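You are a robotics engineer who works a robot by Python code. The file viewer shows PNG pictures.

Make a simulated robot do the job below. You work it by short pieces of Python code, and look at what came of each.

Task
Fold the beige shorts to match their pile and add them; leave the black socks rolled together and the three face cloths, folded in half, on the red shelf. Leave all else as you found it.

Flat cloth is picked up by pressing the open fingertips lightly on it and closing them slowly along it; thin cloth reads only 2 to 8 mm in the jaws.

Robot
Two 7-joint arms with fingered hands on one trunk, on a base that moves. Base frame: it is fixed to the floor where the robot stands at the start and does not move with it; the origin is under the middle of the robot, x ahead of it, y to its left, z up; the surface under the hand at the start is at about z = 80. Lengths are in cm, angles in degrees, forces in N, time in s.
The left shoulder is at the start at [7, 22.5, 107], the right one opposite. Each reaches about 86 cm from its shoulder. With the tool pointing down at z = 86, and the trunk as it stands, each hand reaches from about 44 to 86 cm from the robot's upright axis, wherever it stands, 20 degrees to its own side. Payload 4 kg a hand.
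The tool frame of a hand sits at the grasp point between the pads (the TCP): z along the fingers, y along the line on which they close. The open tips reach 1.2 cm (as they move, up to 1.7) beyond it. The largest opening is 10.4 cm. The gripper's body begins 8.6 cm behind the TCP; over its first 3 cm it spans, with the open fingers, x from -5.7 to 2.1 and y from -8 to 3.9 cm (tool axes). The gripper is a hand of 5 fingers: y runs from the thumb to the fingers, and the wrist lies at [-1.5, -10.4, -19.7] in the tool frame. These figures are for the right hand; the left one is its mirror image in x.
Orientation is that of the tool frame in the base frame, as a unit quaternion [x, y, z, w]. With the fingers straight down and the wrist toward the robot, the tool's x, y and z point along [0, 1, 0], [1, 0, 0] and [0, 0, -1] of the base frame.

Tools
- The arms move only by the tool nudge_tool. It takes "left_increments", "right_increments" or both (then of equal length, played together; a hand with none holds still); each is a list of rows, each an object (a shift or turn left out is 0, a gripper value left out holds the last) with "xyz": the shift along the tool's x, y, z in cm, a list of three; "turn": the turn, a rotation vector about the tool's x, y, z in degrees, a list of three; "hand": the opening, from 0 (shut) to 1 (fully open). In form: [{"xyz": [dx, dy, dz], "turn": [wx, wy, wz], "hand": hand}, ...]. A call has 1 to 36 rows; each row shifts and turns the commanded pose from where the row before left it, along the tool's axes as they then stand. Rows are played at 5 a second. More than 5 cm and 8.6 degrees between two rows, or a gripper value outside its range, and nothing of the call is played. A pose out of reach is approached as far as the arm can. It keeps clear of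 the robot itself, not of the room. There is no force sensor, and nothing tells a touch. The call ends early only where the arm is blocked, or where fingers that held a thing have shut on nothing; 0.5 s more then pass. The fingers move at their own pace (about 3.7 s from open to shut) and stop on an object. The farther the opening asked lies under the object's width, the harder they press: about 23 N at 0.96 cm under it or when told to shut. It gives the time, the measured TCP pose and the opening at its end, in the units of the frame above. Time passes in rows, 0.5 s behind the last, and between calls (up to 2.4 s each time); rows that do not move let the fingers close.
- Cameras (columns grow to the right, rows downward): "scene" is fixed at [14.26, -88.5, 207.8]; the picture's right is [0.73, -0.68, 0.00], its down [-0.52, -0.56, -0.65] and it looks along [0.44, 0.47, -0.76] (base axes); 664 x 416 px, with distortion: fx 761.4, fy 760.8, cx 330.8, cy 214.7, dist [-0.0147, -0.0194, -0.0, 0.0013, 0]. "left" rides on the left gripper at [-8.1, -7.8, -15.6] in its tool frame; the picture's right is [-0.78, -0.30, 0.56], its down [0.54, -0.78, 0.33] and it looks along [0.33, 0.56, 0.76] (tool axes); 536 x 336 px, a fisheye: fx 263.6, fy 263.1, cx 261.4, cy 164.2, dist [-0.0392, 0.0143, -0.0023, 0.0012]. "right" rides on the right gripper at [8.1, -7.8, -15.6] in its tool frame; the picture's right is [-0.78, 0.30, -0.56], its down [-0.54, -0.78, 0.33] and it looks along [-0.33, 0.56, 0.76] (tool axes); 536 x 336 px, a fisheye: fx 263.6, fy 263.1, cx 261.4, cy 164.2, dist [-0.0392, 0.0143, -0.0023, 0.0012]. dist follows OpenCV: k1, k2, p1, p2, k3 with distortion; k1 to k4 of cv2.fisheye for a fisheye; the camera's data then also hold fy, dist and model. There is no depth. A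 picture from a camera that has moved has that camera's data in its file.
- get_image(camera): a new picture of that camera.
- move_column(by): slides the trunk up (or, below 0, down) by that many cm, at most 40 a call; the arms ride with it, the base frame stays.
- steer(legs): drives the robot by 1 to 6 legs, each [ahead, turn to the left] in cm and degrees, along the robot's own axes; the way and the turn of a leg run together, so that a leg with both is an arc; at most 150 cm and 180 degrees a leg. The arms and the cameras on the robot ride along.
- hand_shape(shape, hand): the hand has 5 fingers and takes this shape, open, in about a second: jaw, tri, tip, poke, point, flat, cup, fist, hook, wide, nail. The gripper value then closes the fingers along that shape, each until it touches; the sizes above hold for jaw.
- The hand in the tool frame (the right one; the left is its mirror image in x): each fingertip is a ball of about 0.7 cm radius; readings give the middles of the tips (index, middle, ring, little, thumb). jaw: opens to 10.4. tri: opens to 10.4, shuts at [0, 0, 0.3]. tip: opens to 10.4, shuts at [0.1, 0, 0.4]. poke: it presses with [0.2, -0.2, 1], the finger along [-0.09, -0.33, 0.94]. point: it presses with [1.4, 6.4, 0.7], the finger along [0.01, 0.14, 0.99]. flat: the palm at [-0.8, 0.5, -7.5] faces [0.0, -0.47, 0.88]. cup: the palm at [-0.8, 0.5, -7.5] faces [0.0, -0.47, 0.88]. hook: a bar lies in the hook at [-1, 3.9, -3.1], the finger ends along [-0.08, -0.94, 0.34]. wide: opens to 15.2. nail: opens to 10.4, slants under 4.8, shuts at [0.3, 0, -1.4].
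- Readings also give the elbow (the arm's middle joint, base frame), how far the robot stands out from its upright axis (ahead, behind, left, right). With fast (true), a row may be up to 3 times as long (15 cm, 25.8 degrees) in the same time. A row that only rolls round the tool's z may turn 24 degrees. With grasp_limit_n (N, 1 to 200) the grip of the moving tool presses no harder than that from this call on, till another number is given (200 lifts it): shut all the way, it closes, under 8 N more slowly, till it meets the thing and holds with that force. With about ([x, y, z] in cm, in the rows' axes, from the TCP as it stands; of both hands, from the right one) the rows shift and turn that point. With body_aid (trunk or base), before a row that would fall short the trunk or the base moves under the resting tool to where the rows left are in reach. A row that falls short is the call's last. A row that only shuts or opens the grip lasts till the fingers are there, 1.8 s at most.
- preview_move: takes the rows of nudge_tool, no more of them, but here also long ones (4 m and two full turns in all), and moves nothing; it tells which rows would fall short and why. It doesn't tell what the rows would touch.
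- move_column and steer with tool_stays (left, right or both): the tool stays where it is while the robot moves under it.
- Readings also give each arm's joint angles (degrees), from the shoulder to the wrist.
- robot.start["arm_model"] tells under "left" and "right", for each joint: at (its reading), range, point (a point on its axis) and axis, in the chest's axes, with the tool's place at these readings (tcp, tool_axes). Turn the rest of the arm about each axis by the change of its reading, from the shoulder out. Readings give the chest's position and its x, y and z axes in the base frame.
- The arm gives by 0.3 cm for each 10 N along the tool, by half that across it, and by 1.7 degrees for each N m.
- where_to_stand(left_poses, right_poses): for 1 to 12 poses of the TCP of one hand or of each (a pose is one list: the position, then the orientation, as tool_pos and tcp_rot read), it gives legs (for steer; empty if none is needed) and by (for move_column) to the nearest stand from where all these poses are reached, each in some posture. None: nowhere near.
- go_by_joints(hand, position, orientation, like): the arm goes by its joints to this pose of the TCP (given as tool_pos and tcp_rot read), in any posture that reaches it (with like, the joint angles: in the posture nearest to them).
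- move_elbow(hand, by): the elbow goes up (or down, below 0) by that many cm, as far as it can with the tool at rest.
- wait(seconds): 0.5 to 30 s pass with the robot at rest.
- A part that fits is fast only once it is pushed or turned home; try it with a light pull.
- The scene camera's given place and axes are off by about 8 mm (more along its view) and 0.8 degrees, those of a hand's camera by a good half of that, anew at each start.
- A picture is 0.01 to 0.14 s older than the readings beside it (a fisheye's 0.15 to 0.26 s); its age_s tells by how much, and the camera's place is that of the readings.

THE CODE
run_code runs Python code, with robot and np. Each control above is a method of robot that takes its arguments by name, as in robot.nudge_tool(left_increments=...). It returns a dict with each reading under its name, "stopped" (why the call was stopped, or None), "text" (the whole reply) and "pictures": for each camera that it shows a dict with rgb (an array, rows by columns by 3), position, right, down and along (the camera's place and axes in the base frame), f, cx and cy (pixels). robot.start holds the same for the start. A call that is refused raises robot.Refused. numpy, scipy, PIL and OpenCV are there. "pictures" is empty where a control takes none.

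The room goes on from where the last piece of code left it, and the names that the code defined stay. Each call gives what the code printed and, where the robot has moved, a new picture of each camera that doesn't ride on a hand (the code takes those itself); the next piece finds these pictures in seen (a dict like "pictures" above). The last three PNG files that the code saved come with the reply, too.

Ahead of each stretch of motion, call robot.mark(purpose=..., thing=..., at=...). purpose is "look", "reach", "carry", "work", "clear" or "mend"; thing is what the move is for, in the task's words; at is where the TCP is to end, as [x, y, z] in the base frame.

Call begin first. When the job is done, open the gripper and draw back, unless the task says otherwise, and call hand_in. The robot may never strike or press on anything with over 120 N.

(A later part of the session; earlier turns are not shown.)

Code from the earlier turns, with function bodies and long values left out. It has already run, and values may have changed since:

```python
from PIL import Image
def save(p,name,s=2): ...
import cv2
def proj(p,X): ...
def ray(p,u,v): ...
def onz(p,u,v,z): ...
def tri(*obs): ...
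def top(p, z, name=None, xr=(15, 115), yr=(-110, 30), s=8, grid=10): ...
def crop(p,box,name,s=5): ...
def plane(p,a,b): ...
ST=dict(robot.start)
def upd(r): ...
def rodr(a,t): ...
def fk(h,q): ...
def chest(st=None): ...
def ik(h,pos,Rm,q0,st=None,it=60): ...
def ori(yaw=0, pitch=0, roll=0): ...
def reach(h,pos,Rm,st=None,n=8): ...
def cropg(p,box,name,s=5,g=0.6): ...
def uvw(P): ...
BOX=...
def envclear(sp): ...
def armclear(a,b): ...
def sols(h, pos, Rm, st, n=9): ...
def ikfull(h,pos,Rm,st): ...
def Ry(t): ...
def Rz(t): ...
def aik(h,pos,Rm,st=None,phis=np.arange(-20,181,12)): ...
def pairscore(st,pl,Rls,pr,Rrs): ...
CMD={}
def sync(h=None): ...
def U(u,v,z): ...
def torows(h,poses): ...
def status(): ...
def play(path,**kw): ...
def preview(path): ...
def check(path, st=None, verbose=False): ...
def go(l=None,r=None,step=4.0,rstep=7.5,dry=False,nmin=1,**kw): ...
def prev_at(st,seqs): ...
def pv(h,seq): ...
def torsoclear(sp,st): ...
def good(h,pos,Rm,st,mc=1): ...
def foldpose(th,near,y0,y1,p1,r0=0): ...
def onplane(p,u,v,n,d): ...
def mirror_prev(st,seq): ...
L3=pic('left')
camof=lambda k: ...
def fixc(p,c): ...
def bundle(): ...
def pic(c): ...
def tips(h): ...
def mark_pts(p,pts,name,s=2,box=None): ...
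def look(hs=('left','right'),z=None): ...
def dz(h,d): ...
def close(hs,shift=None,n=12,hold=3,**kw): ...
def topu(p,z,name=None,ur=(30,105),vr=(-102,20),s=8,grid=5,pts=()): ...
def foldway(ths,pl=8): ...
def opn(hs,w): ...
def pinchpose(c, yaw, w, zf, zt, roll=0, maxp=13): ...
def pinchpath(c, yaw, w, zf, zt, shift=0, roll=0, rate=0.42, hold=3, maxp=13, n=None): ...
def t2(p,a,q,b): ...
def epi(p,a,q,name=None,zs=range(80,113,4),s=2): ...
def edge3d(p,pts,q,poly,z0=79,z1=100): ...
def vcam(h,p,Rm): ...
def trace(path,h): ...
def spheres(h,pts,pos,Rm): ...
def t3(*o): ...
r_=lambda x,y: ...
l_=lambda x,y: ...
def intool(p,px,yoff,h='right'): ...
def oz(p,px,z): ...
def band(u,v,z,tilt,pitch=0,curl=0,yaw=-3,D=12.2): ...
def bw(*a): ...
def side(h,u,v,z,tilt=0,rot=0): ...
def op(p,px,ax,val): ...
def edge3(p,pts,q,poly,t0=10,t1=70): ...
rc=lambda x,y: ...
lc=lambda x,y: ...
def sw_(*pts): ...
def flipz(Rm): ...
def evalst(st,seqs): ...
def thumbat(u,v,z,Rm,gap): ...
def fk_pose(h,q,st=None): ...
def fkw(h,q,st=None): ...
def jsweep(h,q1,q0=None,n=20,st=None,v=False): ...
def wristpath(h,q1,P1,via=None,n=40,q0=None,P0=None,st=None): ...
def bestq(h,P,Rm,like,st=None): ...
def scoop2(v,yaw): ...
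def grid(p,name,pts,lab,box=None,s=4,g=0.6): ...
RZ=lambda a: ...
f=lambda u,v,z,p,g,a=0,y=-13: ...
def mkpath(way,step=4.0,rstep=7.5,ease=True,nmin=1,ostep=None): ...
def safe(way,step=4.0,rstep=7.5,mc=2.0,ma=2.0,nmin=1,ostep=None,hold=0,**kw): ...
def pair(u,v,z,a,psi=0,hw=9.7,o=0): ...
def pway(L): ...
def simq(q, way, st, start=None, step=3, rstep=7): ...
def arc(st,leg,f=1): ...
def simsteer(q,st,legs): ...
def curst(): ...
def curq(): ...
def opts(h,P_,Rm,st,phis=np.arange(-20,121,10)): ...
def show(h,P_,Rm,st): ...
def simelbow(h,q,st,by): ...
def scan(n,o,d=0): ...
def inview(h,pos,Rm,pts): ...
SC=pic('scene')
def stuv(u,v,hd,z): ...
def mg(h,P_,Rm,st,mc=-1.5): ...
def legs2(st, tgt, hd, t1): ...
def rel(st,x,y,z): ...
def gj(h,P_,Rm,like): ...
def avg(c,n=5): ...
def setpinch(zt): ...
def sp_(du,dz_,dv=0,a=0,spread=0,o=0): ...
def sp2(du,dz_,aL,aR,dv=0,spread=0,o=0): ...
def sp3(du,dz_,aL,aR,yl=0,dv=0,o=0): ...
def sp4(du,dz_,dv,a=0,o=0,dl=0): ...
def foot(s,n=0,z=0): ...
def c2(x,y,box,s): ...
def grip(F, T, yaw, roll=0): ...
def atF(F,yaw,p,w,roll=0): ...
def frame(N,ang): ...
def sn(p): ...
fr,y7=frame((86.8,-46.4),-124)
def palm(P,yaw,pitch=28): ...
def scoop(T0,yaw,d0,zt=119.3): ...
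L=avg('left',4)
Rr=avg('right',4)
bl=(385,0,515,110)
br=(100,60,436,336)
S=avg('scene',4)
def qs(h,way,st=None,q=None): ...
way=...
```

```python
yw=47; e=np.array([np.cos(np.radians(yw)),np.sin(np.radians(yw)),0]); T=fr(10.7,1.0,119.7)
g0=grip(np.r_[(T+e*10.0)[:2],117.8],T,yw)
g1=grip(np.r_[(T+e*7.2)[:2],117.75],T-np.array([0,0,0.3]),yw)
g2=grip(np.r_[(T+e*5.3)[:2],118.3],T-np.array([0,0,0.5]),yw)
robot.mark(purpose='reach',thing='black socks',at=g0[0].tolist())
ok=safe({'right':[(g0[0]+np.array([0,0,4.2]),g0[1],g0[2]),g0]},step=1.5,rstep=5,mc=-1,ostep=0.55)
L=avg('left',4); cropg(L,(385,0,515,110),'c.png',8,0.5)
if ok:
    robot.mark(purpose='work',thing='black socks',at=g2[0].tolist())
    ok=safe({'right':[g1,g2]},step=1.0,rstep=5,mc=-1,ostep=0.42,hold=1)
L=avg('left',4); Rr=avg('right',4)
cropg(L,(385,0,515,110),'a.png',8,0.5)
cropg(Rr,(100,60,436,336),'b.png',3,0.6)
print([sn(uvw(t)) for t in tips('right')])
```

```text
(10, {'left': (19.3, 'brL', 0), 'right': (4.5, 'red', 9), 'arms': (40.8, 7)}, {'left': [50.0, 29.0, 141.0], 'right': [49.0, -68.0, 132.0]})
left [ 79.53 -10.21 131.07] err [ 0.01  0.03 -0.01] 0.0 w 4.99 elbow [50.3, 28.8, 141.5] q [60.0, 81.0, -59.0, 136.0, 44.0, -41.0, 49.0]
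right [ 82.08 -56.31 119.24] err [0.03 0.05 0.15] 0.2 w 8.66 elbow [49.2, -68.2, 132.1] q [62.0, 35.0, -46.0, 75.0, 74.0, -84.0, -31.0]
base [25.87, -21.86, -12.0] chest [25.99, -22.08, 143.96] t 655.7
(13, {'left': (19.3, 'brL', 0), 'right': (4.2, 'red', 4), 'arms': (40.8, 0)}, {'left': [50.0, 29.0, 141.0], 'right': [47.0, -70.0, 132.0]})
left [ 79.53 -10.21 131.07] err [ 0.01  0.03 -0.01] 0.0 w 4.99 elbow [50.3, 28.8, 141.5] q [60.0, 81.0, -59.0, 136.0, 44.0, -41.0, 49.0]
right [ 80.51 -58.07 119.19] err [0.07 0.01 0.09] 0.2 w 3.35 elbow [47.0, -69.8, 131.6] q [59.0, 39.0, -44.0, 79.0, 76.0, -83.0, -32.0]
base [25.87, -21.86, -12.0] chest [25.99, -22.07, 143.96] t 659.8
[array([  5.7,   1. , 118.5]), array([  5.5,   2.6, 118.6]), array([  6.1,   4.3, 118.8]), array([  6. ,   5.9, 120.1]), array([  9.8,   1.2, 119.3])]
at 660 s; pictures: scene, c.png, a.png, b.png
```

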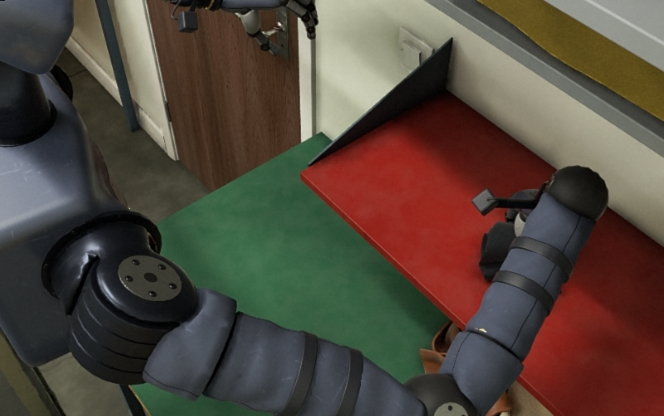

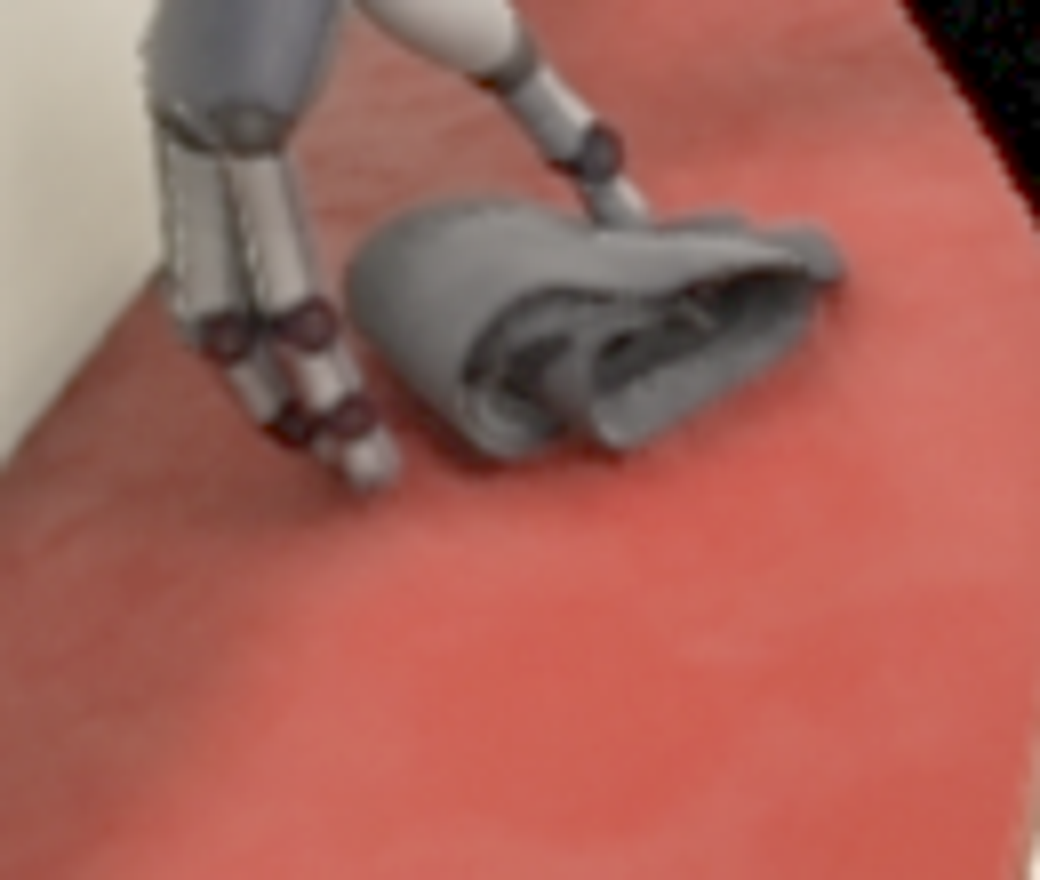

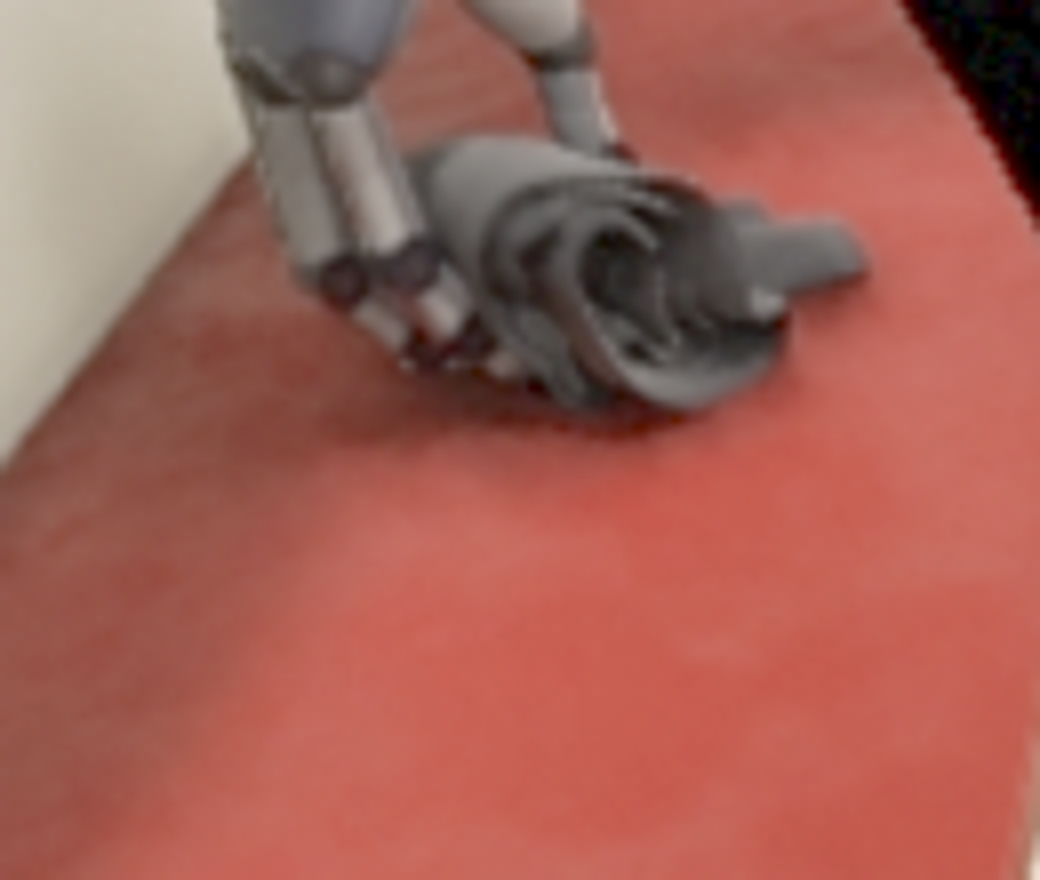

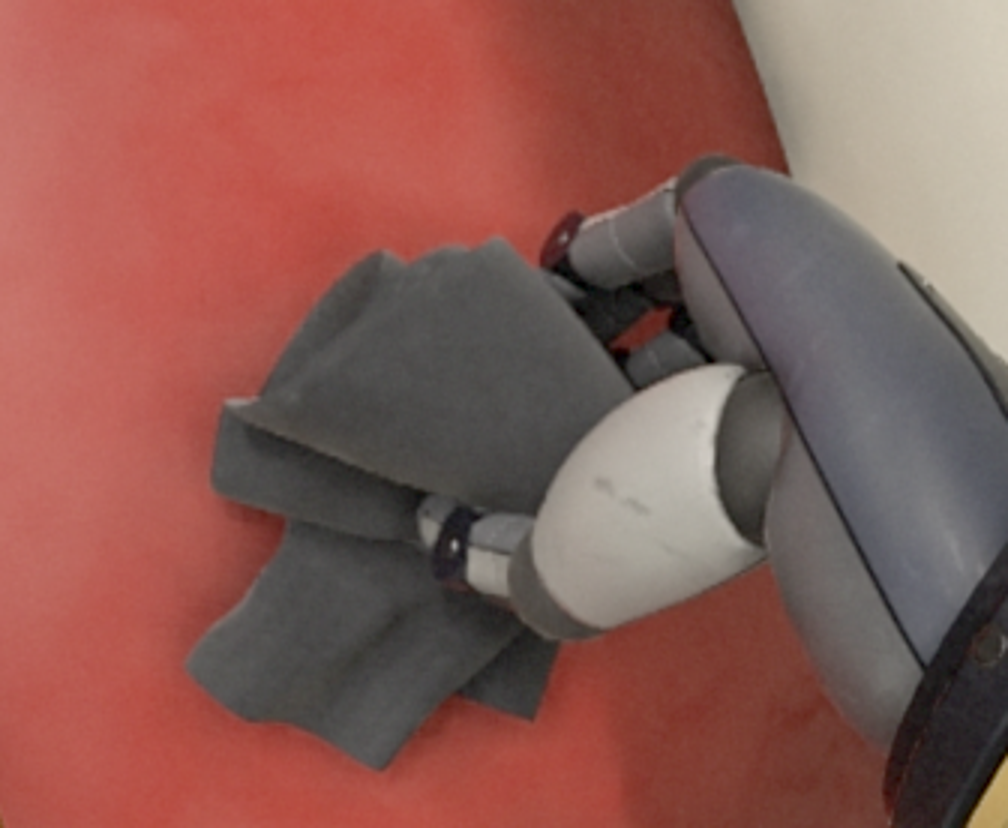

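```python
P,Rm,_=CMD['right']
way={'right':[(P+np.array([0,0,0.3]),Rm,2.5),(P+np.array([0,0,0.5]),Rm,2.4),(fr(7.0,2.0,123.5),ori(42,5),2.4),(U(84,-60,128),ori(22,28),2.4),(U(86.5,-68.5,128),ori(0,38),2.4)]}
robot.mark(purpose='carry',thing='black socks',at=U(95.5,-69,120.3).tolist())
ok=safe(way,step=2.0,rstep=5,mc=0.5,ostep=0.4)
L=avg('left',4); Rr=avg('right',4)
cropg(L,(370,0,500,110),'a.png',8,0.5)
cropg(Rr,(100,60,436,336),'b.png',3,0.6)
print([uvw(t).round(1) for t in tips('right')])
```

```text
(19, {'left': (19.3, 'brL', 0), 'right': (4.5, 'red', 0), 'arms': (41.6, 0)}, {'left': [50.0, 29.0, 141.0], 'right': [33.0, -74.0, 128.0]})
left [ 79.51 -10.24 131.08] err [-0.01  0.    0.  ] 0.0 w 4.99 elbow [50.3, 28.8, 141.4] q [60.0, 81.0, -59.0, 136.0, 44.0, -41.0, 49.0]
right [ 82.76 -72.97 128.09] err [0.03 0.04 0.09] 0.1 w 1.95 elbow [32.8, -74.1, 127.8] q [27.0, 56.0, -13.0, 97.0, 56.0, -34.0, 4.0]
base [25.87, -21.86, -12.0] chest [25.97, -22.1, 143.89] t 665.0
[array([ 88.1, -67.8, 128.9]), array([ 88.1, -69.5, 128.8]), array([ 87.8, -71.2, 128.8]), array([ 87. , -72.6, 129.8]), array([ 85.4, -68.5, 126.8])]
at 666 s; pictures: scene, a.png, b.png
```

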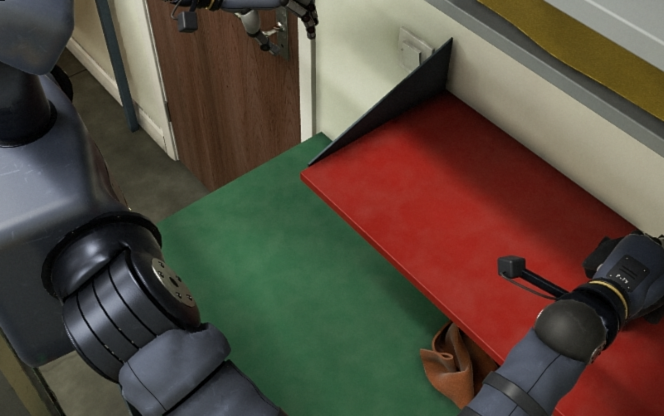

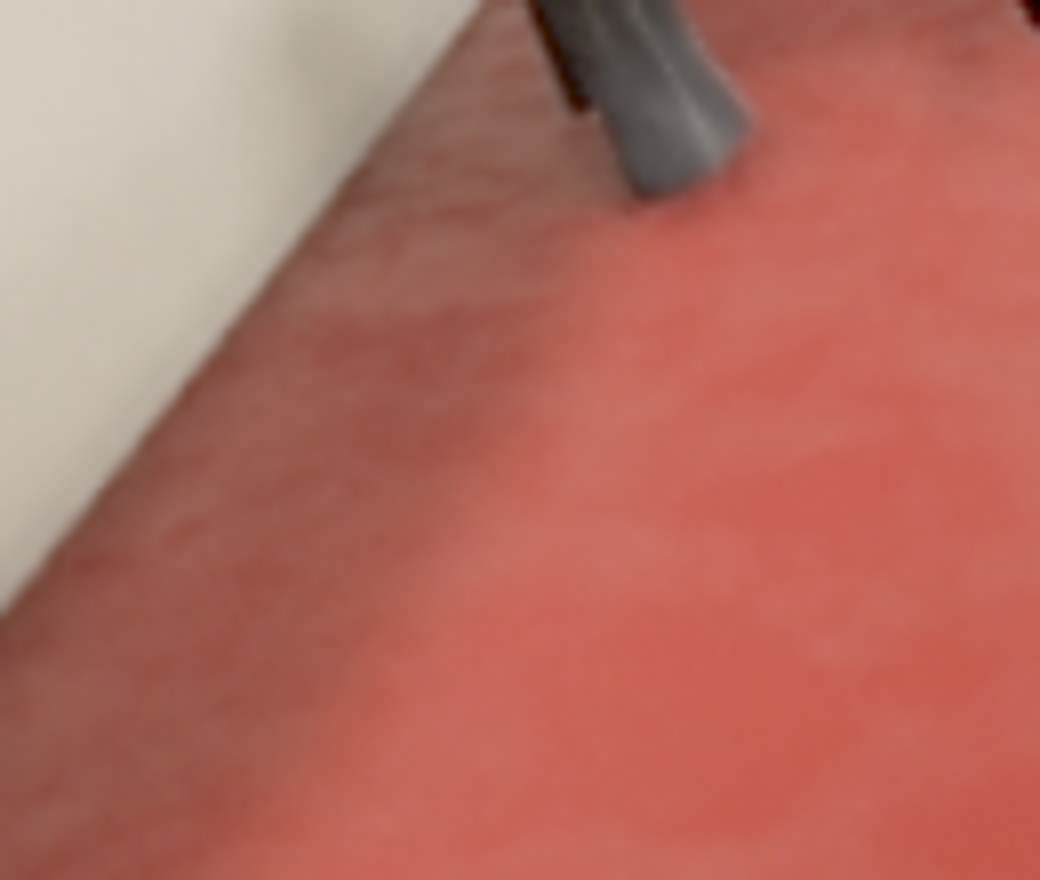

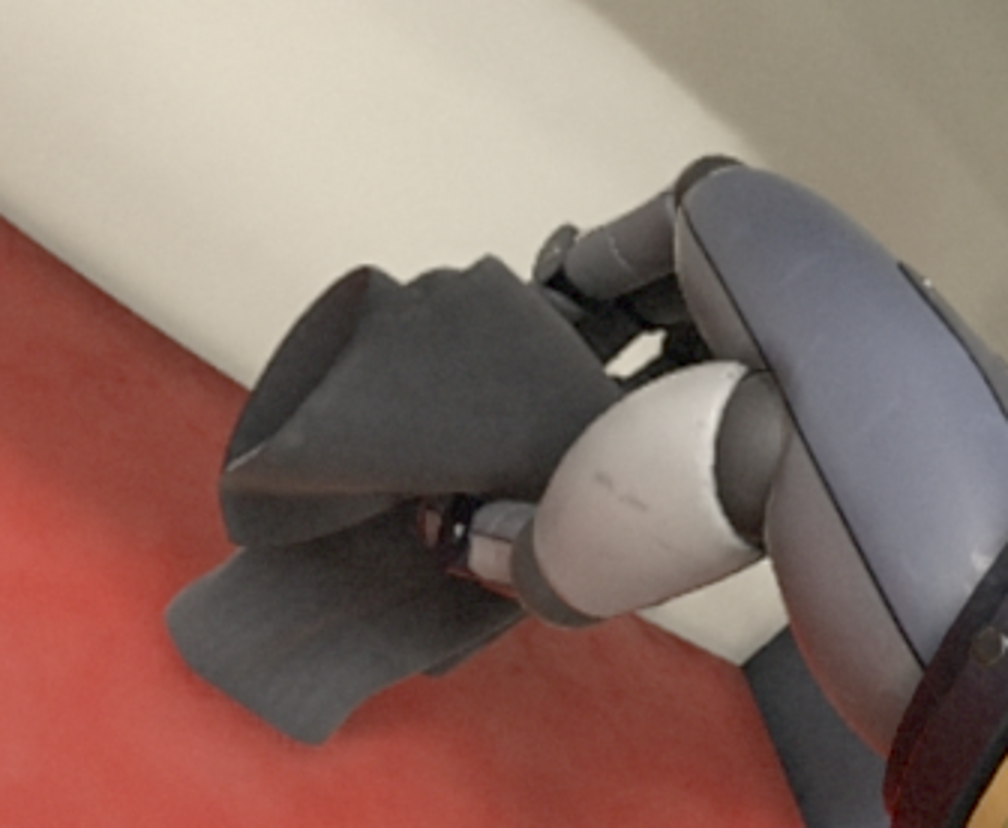

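```python
way={'right':[(U(90,-69,125.8),ori(-1,41),None),(U(94,-69,122.8),ori(-2,45),None),(U(97,-69,120.9),ori(-3,48),None),(U(96.6,-69,120.3),ori(-3,50),None)]}
ok=safe(way,step=1.5,rstep=5,mc=0.5,ostep=0.4)
L=avg('left',4); Rr=avg('right',4)
cropg(L,(390,0,490,70),'a.png',10,0.5)
cropg(Rr,(100,60,436,336),'b.png',3,0.6)
print([uvw(t).round(1) for t in tips('right')])
```

```text
(11, {'left': (19.3, 'brL', 0), 'right': (2.1, 'red', 10), 'arms': (41.8, 9)}, {'left': [50.0, 29.0, 141.0], 'right': [40.0, -70.0, 126.0]})
left [ 79.52 -10.24 131.07] err [ 0.    0.   -0.01] 0.0 w 4.99 elbow [50.3, 28.8, 141.4] q [60.0, 81.0, -59.0, 136.0, 44.0, -41.0, 49.0]
right [ 92.88 -74.06 120.43] err [ 0.09 -0.02  0.13] 0.4 w 1.95 elbow [40.2, -70.9, 126.3] q [40.0, 45.0, -36.0, 69.0, 73.0, -3.0, -19.0]
base [25.87, -21.86, -12.0] chest [25.99, -22.1, 143.89] t 669.4
[array([ 98.1, -68.4, 121.6]), array([ 98. , -70.1, 121.4]), array([ 97.6, -71.8, 121.4]), array([ 96.6, -73.2, 122.2]), array([ 95.8, -69. , 118.9])]
at 670 s; pictures: scene, a.png, b.png
```

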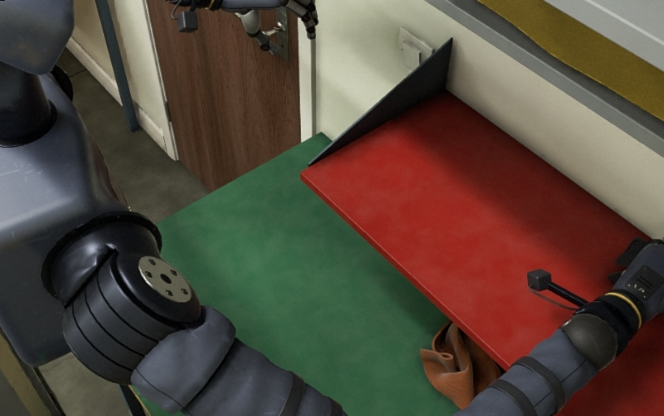

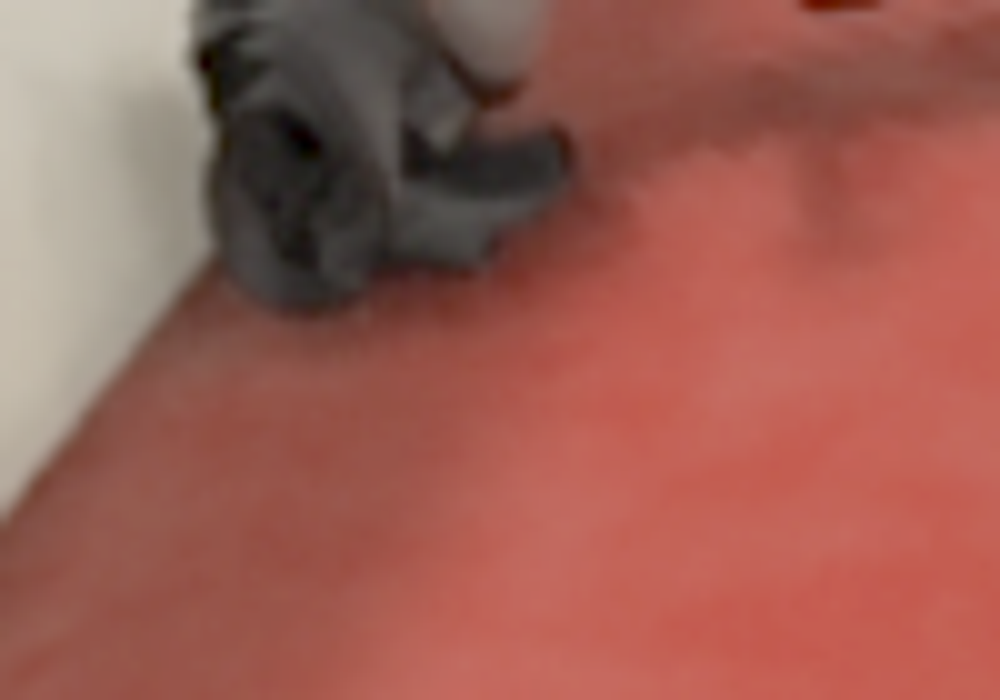

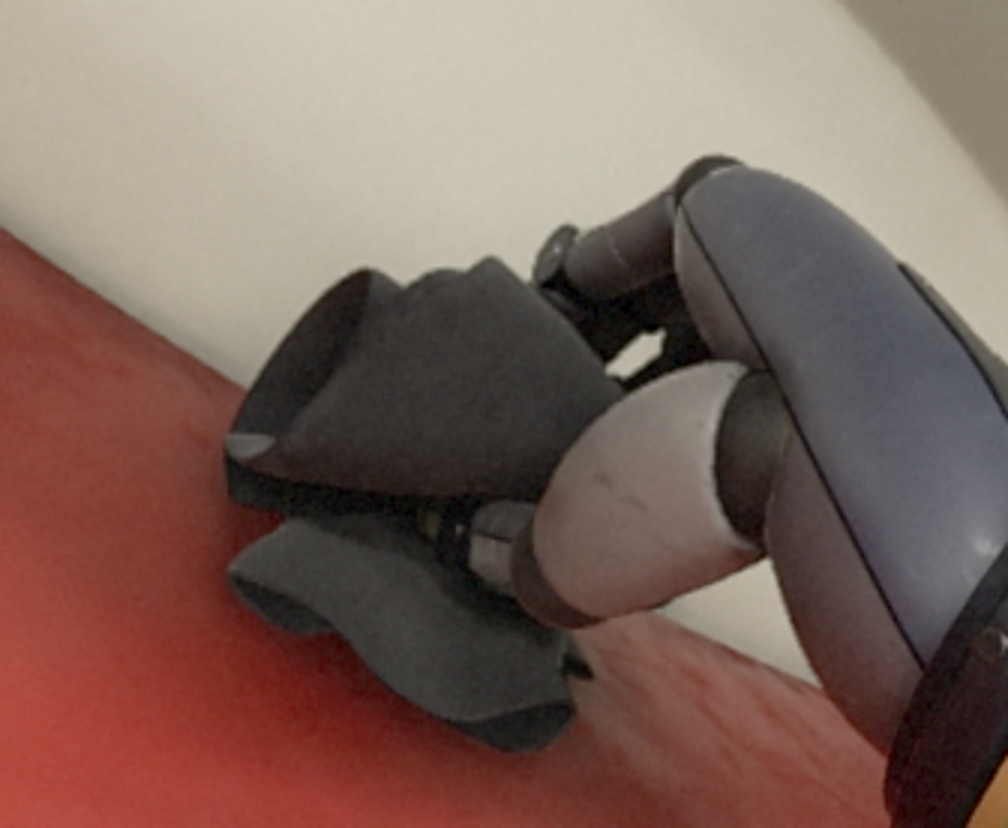

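```python
way={'right':[grip(U(97.2,-69,121.7),U(93.6,-69,119.2),-3),grip(U(95.8,-69,121.8),U(90.0,-69,119.7),-3),grip(U(94.0,-69,121.6),U(86.5,-69,120.3),-3),grip(U(92.3,-69,121.1),U(84.3,-69,120.5),-3)]}
robot.mark(purpose='work',thing='black socks',at=way['right'][-1][0].tolist())
ok=safe(way,step=1.0,rstep=5,mc=0.5,ostep=0.45)
L=avg('left',4); Rr=avg('right',4)
cropg(L,(390,0,490,70),'a.png',10,0.5)
cropg(Rr,(100,60,436,336),'b.png',3,0.6)
print([uvw(t).round(1) for t in tips('right')])
```

```text
(13, {'left': (19.3, 'brL', 0), 'right': (2.5, 'red', 0), 'arms': (41.8, 1)}, {'left': [50.0, 29.0, 141.0], 'right': [43.0, -72.0, 130.0]})
left [ 79.53 -10.21 131.07] err [ 0.01  0.03 -0.01] 0.0 w 4.99 elbow [50.3, 28.8, 141.5] q [60.0, 81.0, -59.0, 136.0, 44.0, -41.0, 49.0]
right [ 84.54 -73.61 121.29] err [ 0.02 -0.01  0.13] 0.1 w 6.47 elbow [43.0, -71.7, 130.0] q [51.0, 45.0, -28.0, 76.0, 53.0, -69.0, 1.0]
base [25.87, -21.86, -12.0] chest [25.99, -22.08, 143.94] t 672.7
[array([ 92.2, -68.4, 121.3]), array([ 92.3, -70.1, 121.2]), array([ 92.3, -71.8, 121.6]), array([ 92.5, -73.3, 122.9]), array([ 84.4, -69.1, 120.7])]
at 673 s; pictures: scene, a.png, b.png
```

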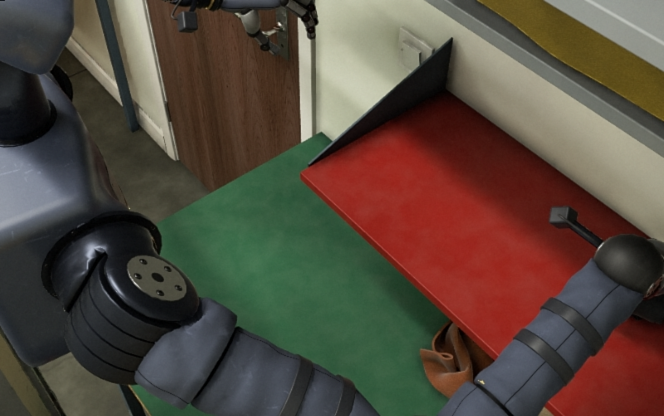

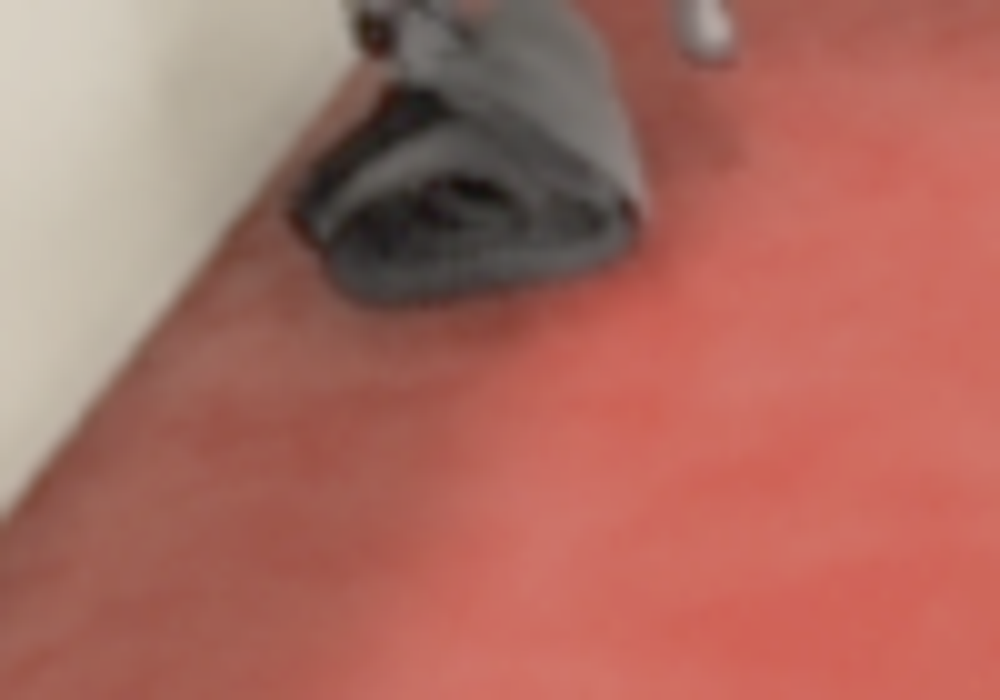

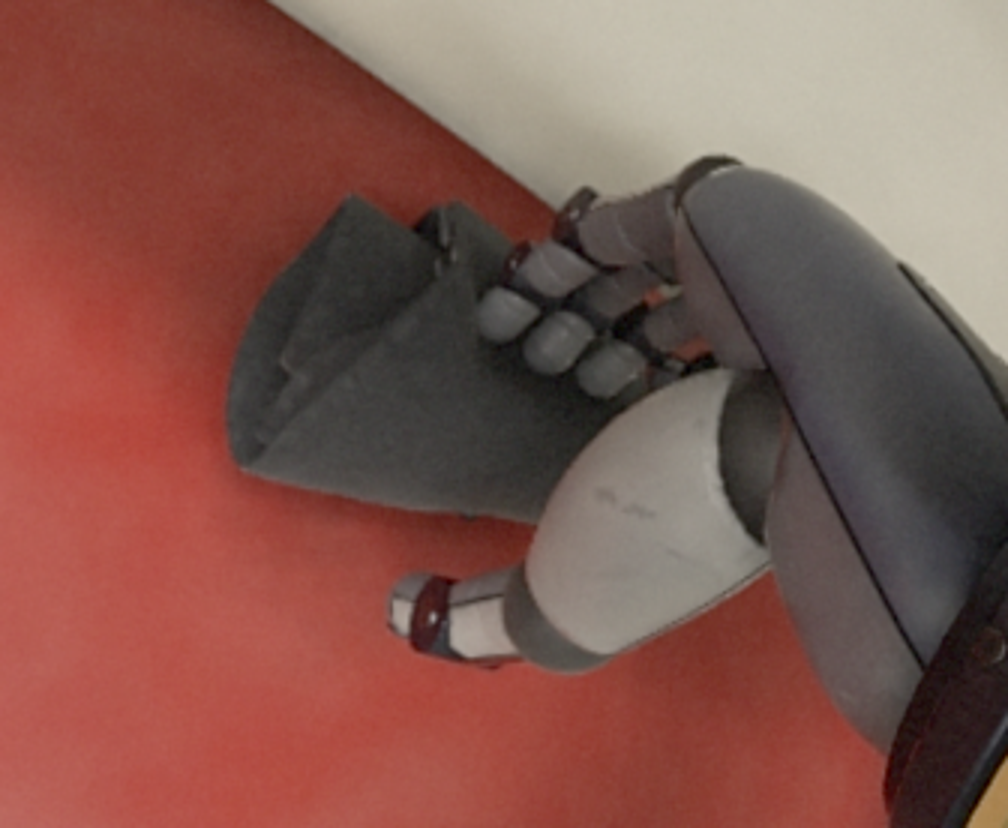

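```python
robot.mark(purpose='clear',thing='black socks',at=U(82,-68,130).tolist())
P,Rm,_=CMD['right']
ok=safe({'right':[(P+np.array([0,0,3.5]),Rm,None),(U(84,-69,129),ori(-3,10),6)]},step=2.0,rstep=5,mc=0.5,ostep=0.45)
L=avg('left',4); Rr=avg('right',4); S=avg('scene',4)
cropg(L,(390,0,490,70),'a.png',10,0.5)
cropg(Rr,(100,60,436,336),'b.png',3,0.6)
cropg(S,(540,220,664,380),'c.png',6,0.55)
```

```text
(7, {'left': (19.3, 'brL', 0), 'right': (6.4, 'upper', 6), 'arms': (42.1, 0)}, {'left': [50.0, 29.0, 141.0], 'right': [39.0, -74.0, 132.0]})
left [ 79.5  -10.24 131.09] err [-0.02  0.    0.01] 0.0 w 4.99 elbow [50.3, 28.8, 141.5] q [60.0, 81.0, -59.0, 136.0, 44.0, -41.0, 49.0]
right [ 80.25 -73.33 129.15] err [0.04 0.04 0.15] 0.3 w 6.12 elbow [39.2, -74.2, 131.7] q [48.0, 53.0, -22.0, 91.0, 57.0, -74.0, 6.0]
base [25.87, -21.86, -12.0] chest [25.96, -22.1, 143.94] t 674.6
at 675 s; pictures: scene, a.png, b.png, c.png
```

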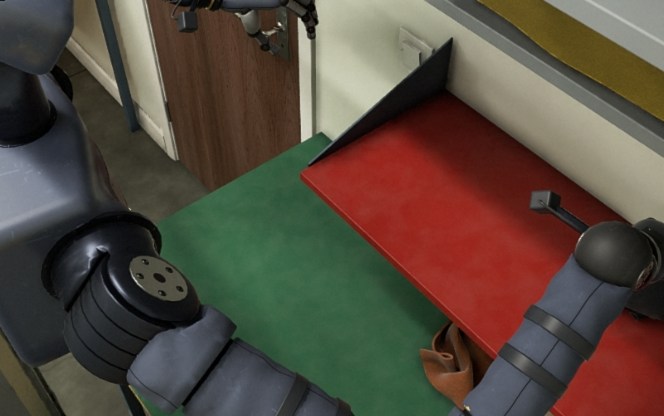

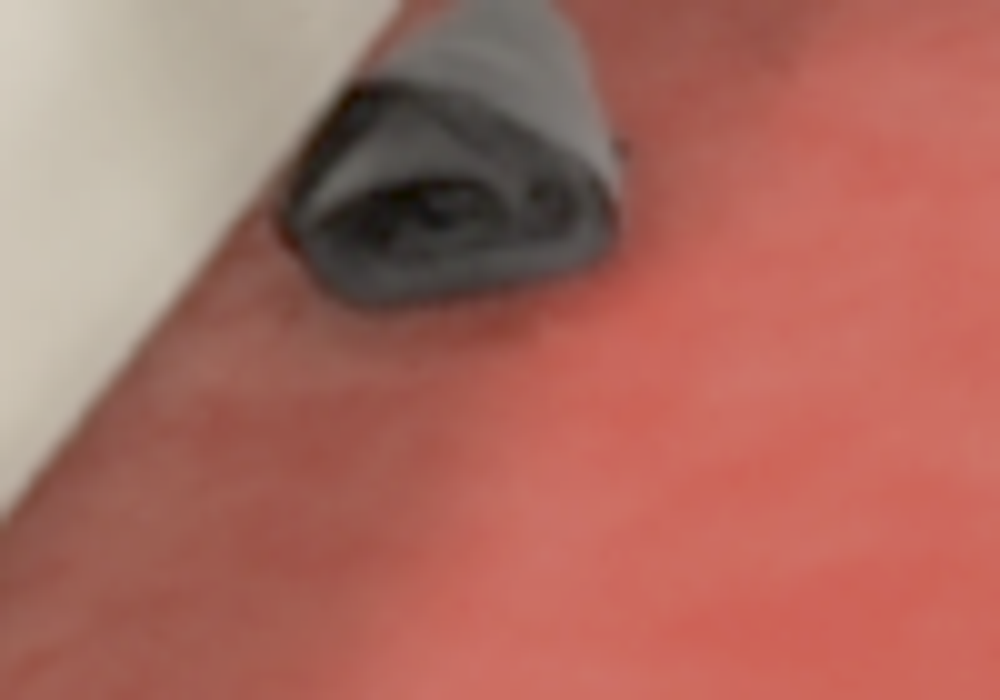

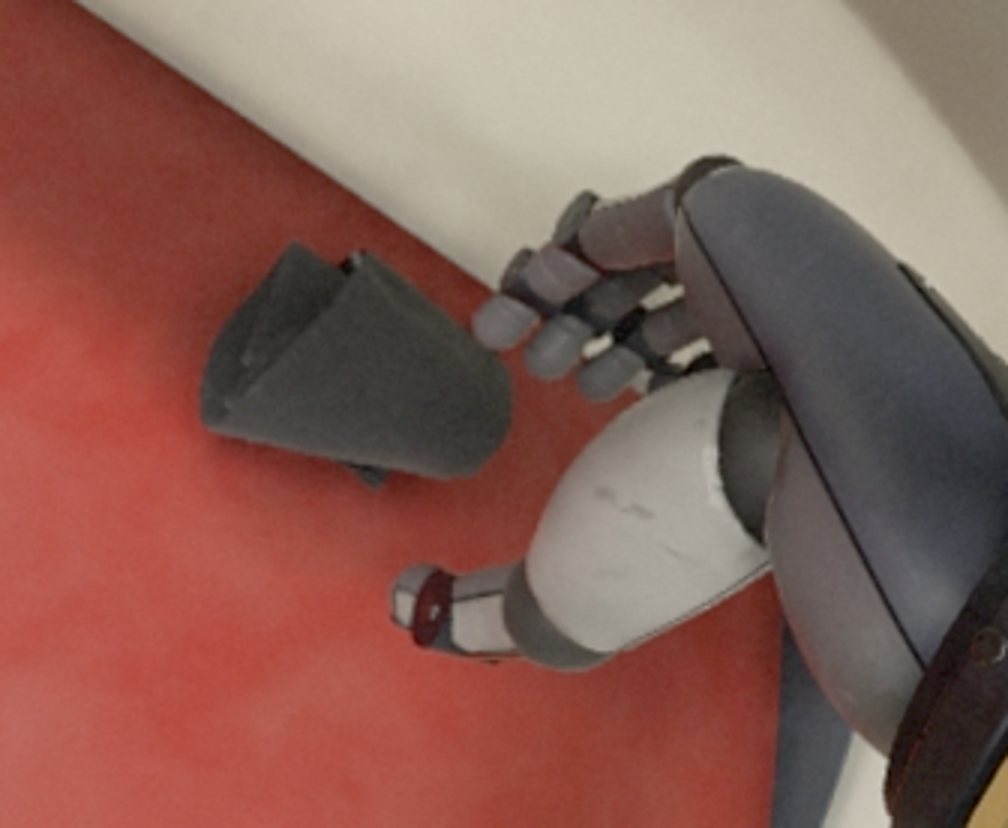

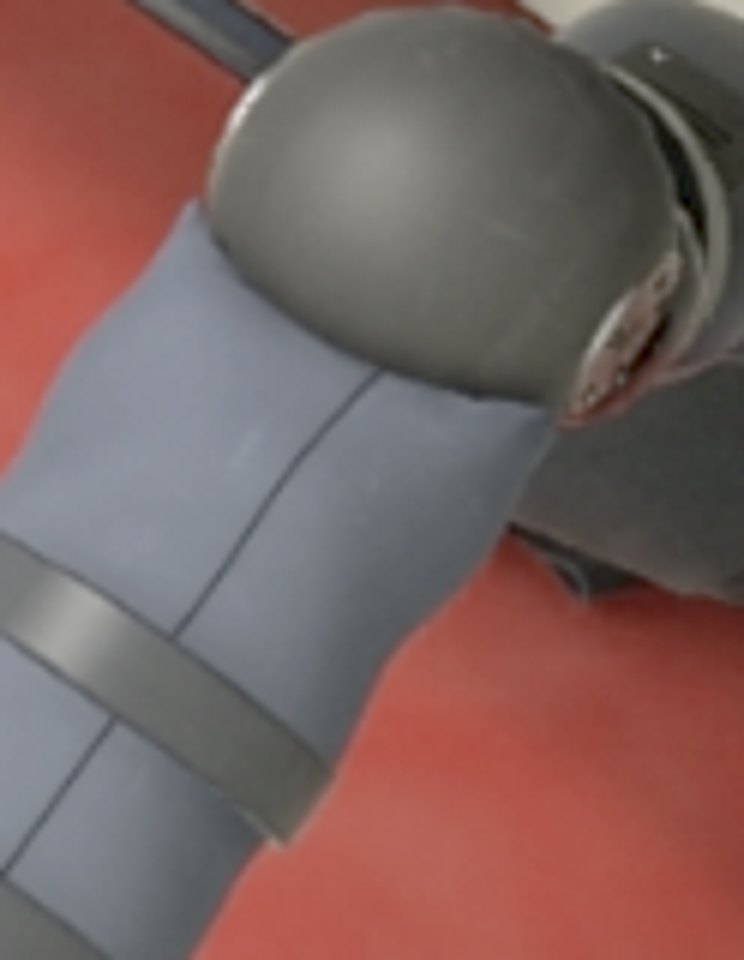

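```python
topu(Rr,119,'a.png',ur=(78,104),vr=(-84,-56),s=30)
bl=(390,0,490,70); br=(100,60,436,336)
for a,b in [((612,215),(208,425)),((305,225),(297,245)),((365,88),(362,257)),((625,152),(375,487))]:
    print(t2(L,c2(*a,bl,10),Rr,c2(*b,br,3)))
cropg(L,(0,0,536,336),'b.png',2,0.7)
cropg(Rr,(0,0,536,336),'c.png',2,0.7)
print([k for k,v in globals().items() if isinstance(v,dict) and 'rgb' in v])
print(BOX)
```

```text
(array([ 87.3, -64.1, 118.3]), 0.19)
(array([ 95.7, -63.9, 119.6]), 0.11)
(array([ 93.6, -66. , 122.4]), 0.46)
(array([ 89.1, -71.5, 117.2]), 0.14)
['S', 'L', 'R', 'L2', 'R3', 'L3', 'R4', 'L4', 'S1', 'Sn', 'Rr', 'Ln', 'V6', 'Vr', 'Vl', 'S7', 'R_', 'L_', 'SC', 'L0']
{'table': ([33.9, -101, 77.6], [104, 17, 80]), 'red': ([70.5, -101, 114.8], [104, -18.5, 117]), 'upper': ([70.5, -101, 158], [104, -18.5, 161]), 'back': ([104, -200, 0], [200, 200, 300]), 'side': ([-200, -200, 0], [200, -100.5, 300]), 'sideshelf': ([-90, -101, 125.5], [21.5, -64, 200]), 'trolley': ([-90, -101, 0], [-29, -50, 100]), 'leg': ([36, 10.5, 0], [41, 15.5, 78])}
at 675 s; pictures: a.png, b.png, c.png
```

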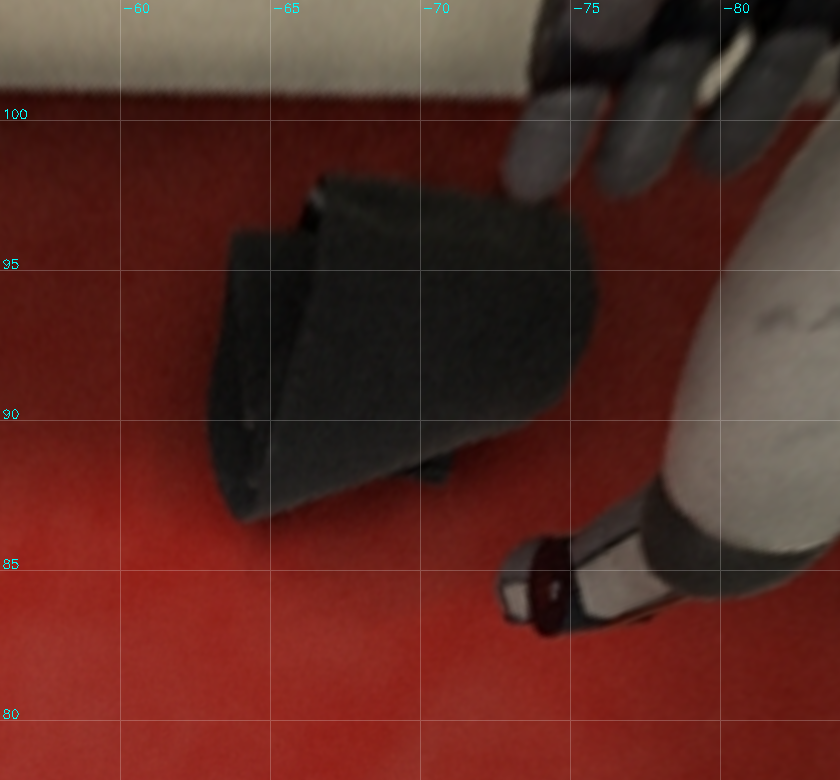

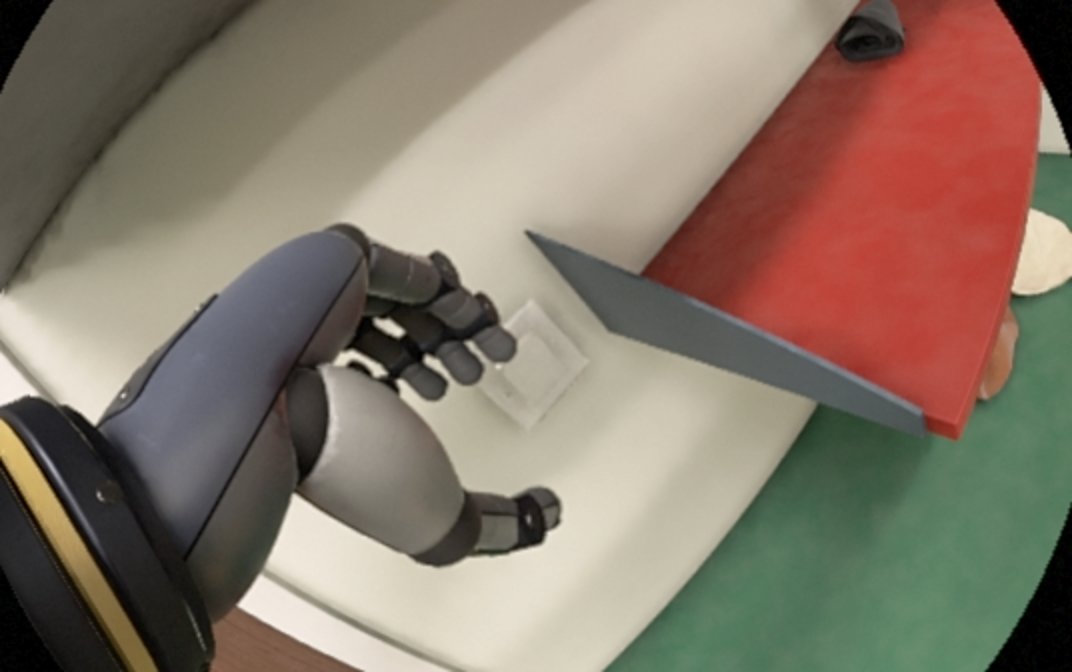

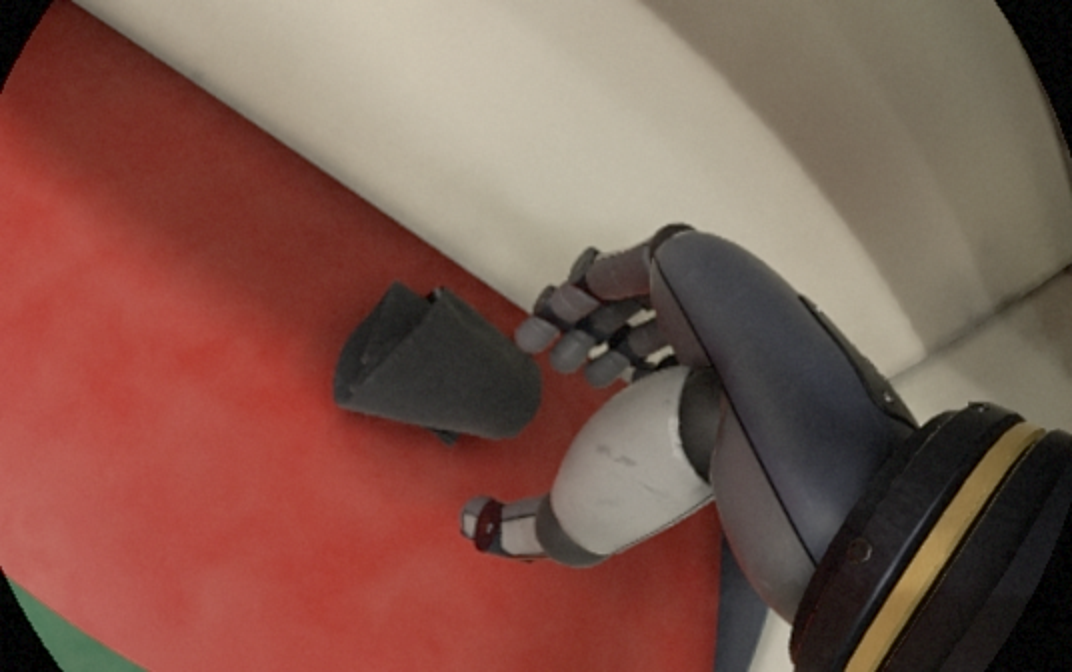

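```python
BOX['socks']=([87,-76,117],[98,-63,122.5])
names=['L2','R3','L3','R4','L4','S1','Sn','Ln','V6','Vr','Vl','S7','R_','L_','SC','R']
ims=[]
for n in names:
    p=globals()[n]; im=cv2.resize(p['rgb'],(400,250)); im=np.ascontiguousarray(im); cv2.putText(im,n,(5,20),0,0.7,(0,255,255),2); ims.append(im)
Image.fromarray(np.vstack([np.hstack(ims[i*4:i*4+4]) for i in range(4)])).save('a.png')
```

```text
at 675 s; pictures: a.png
```

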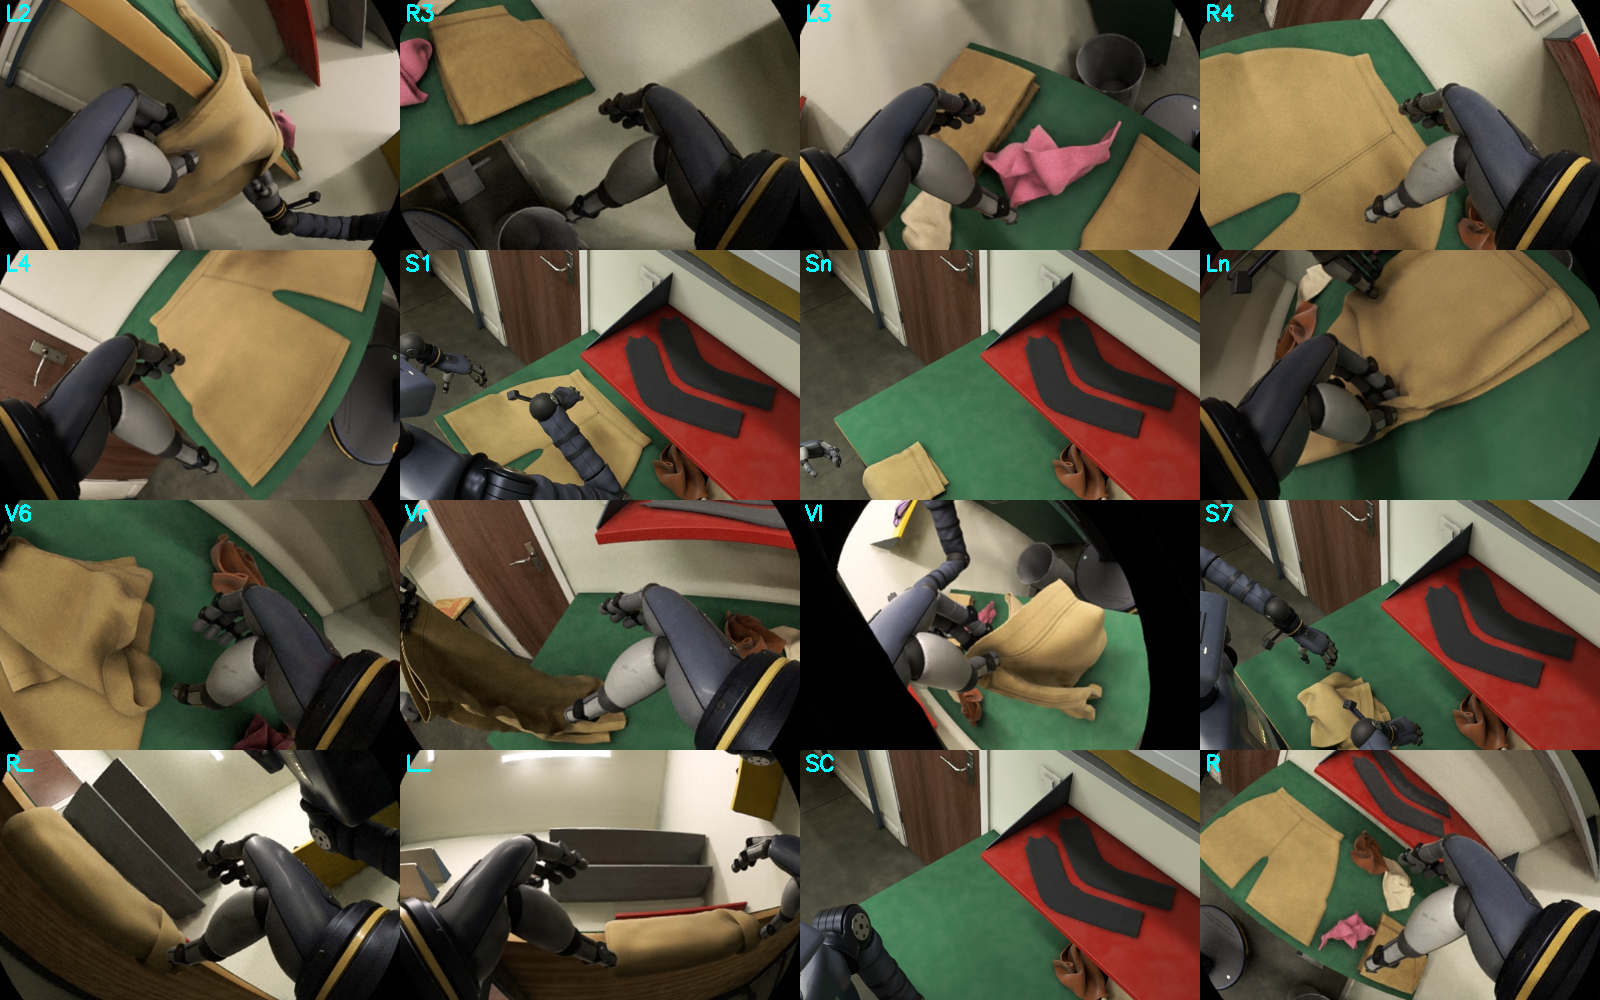

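```python
cropg(L3,(230,140,450,300),'a.png',5,0.8)
topu(L3,81.5,'b.png',ur=(32,66),vr=(-75,-42),s=28)
cropg(SC,(405,310,535,416),'c.png',8,0.6)
```

```text
at 675 s; pictures: a.png, b.png, c.png
```

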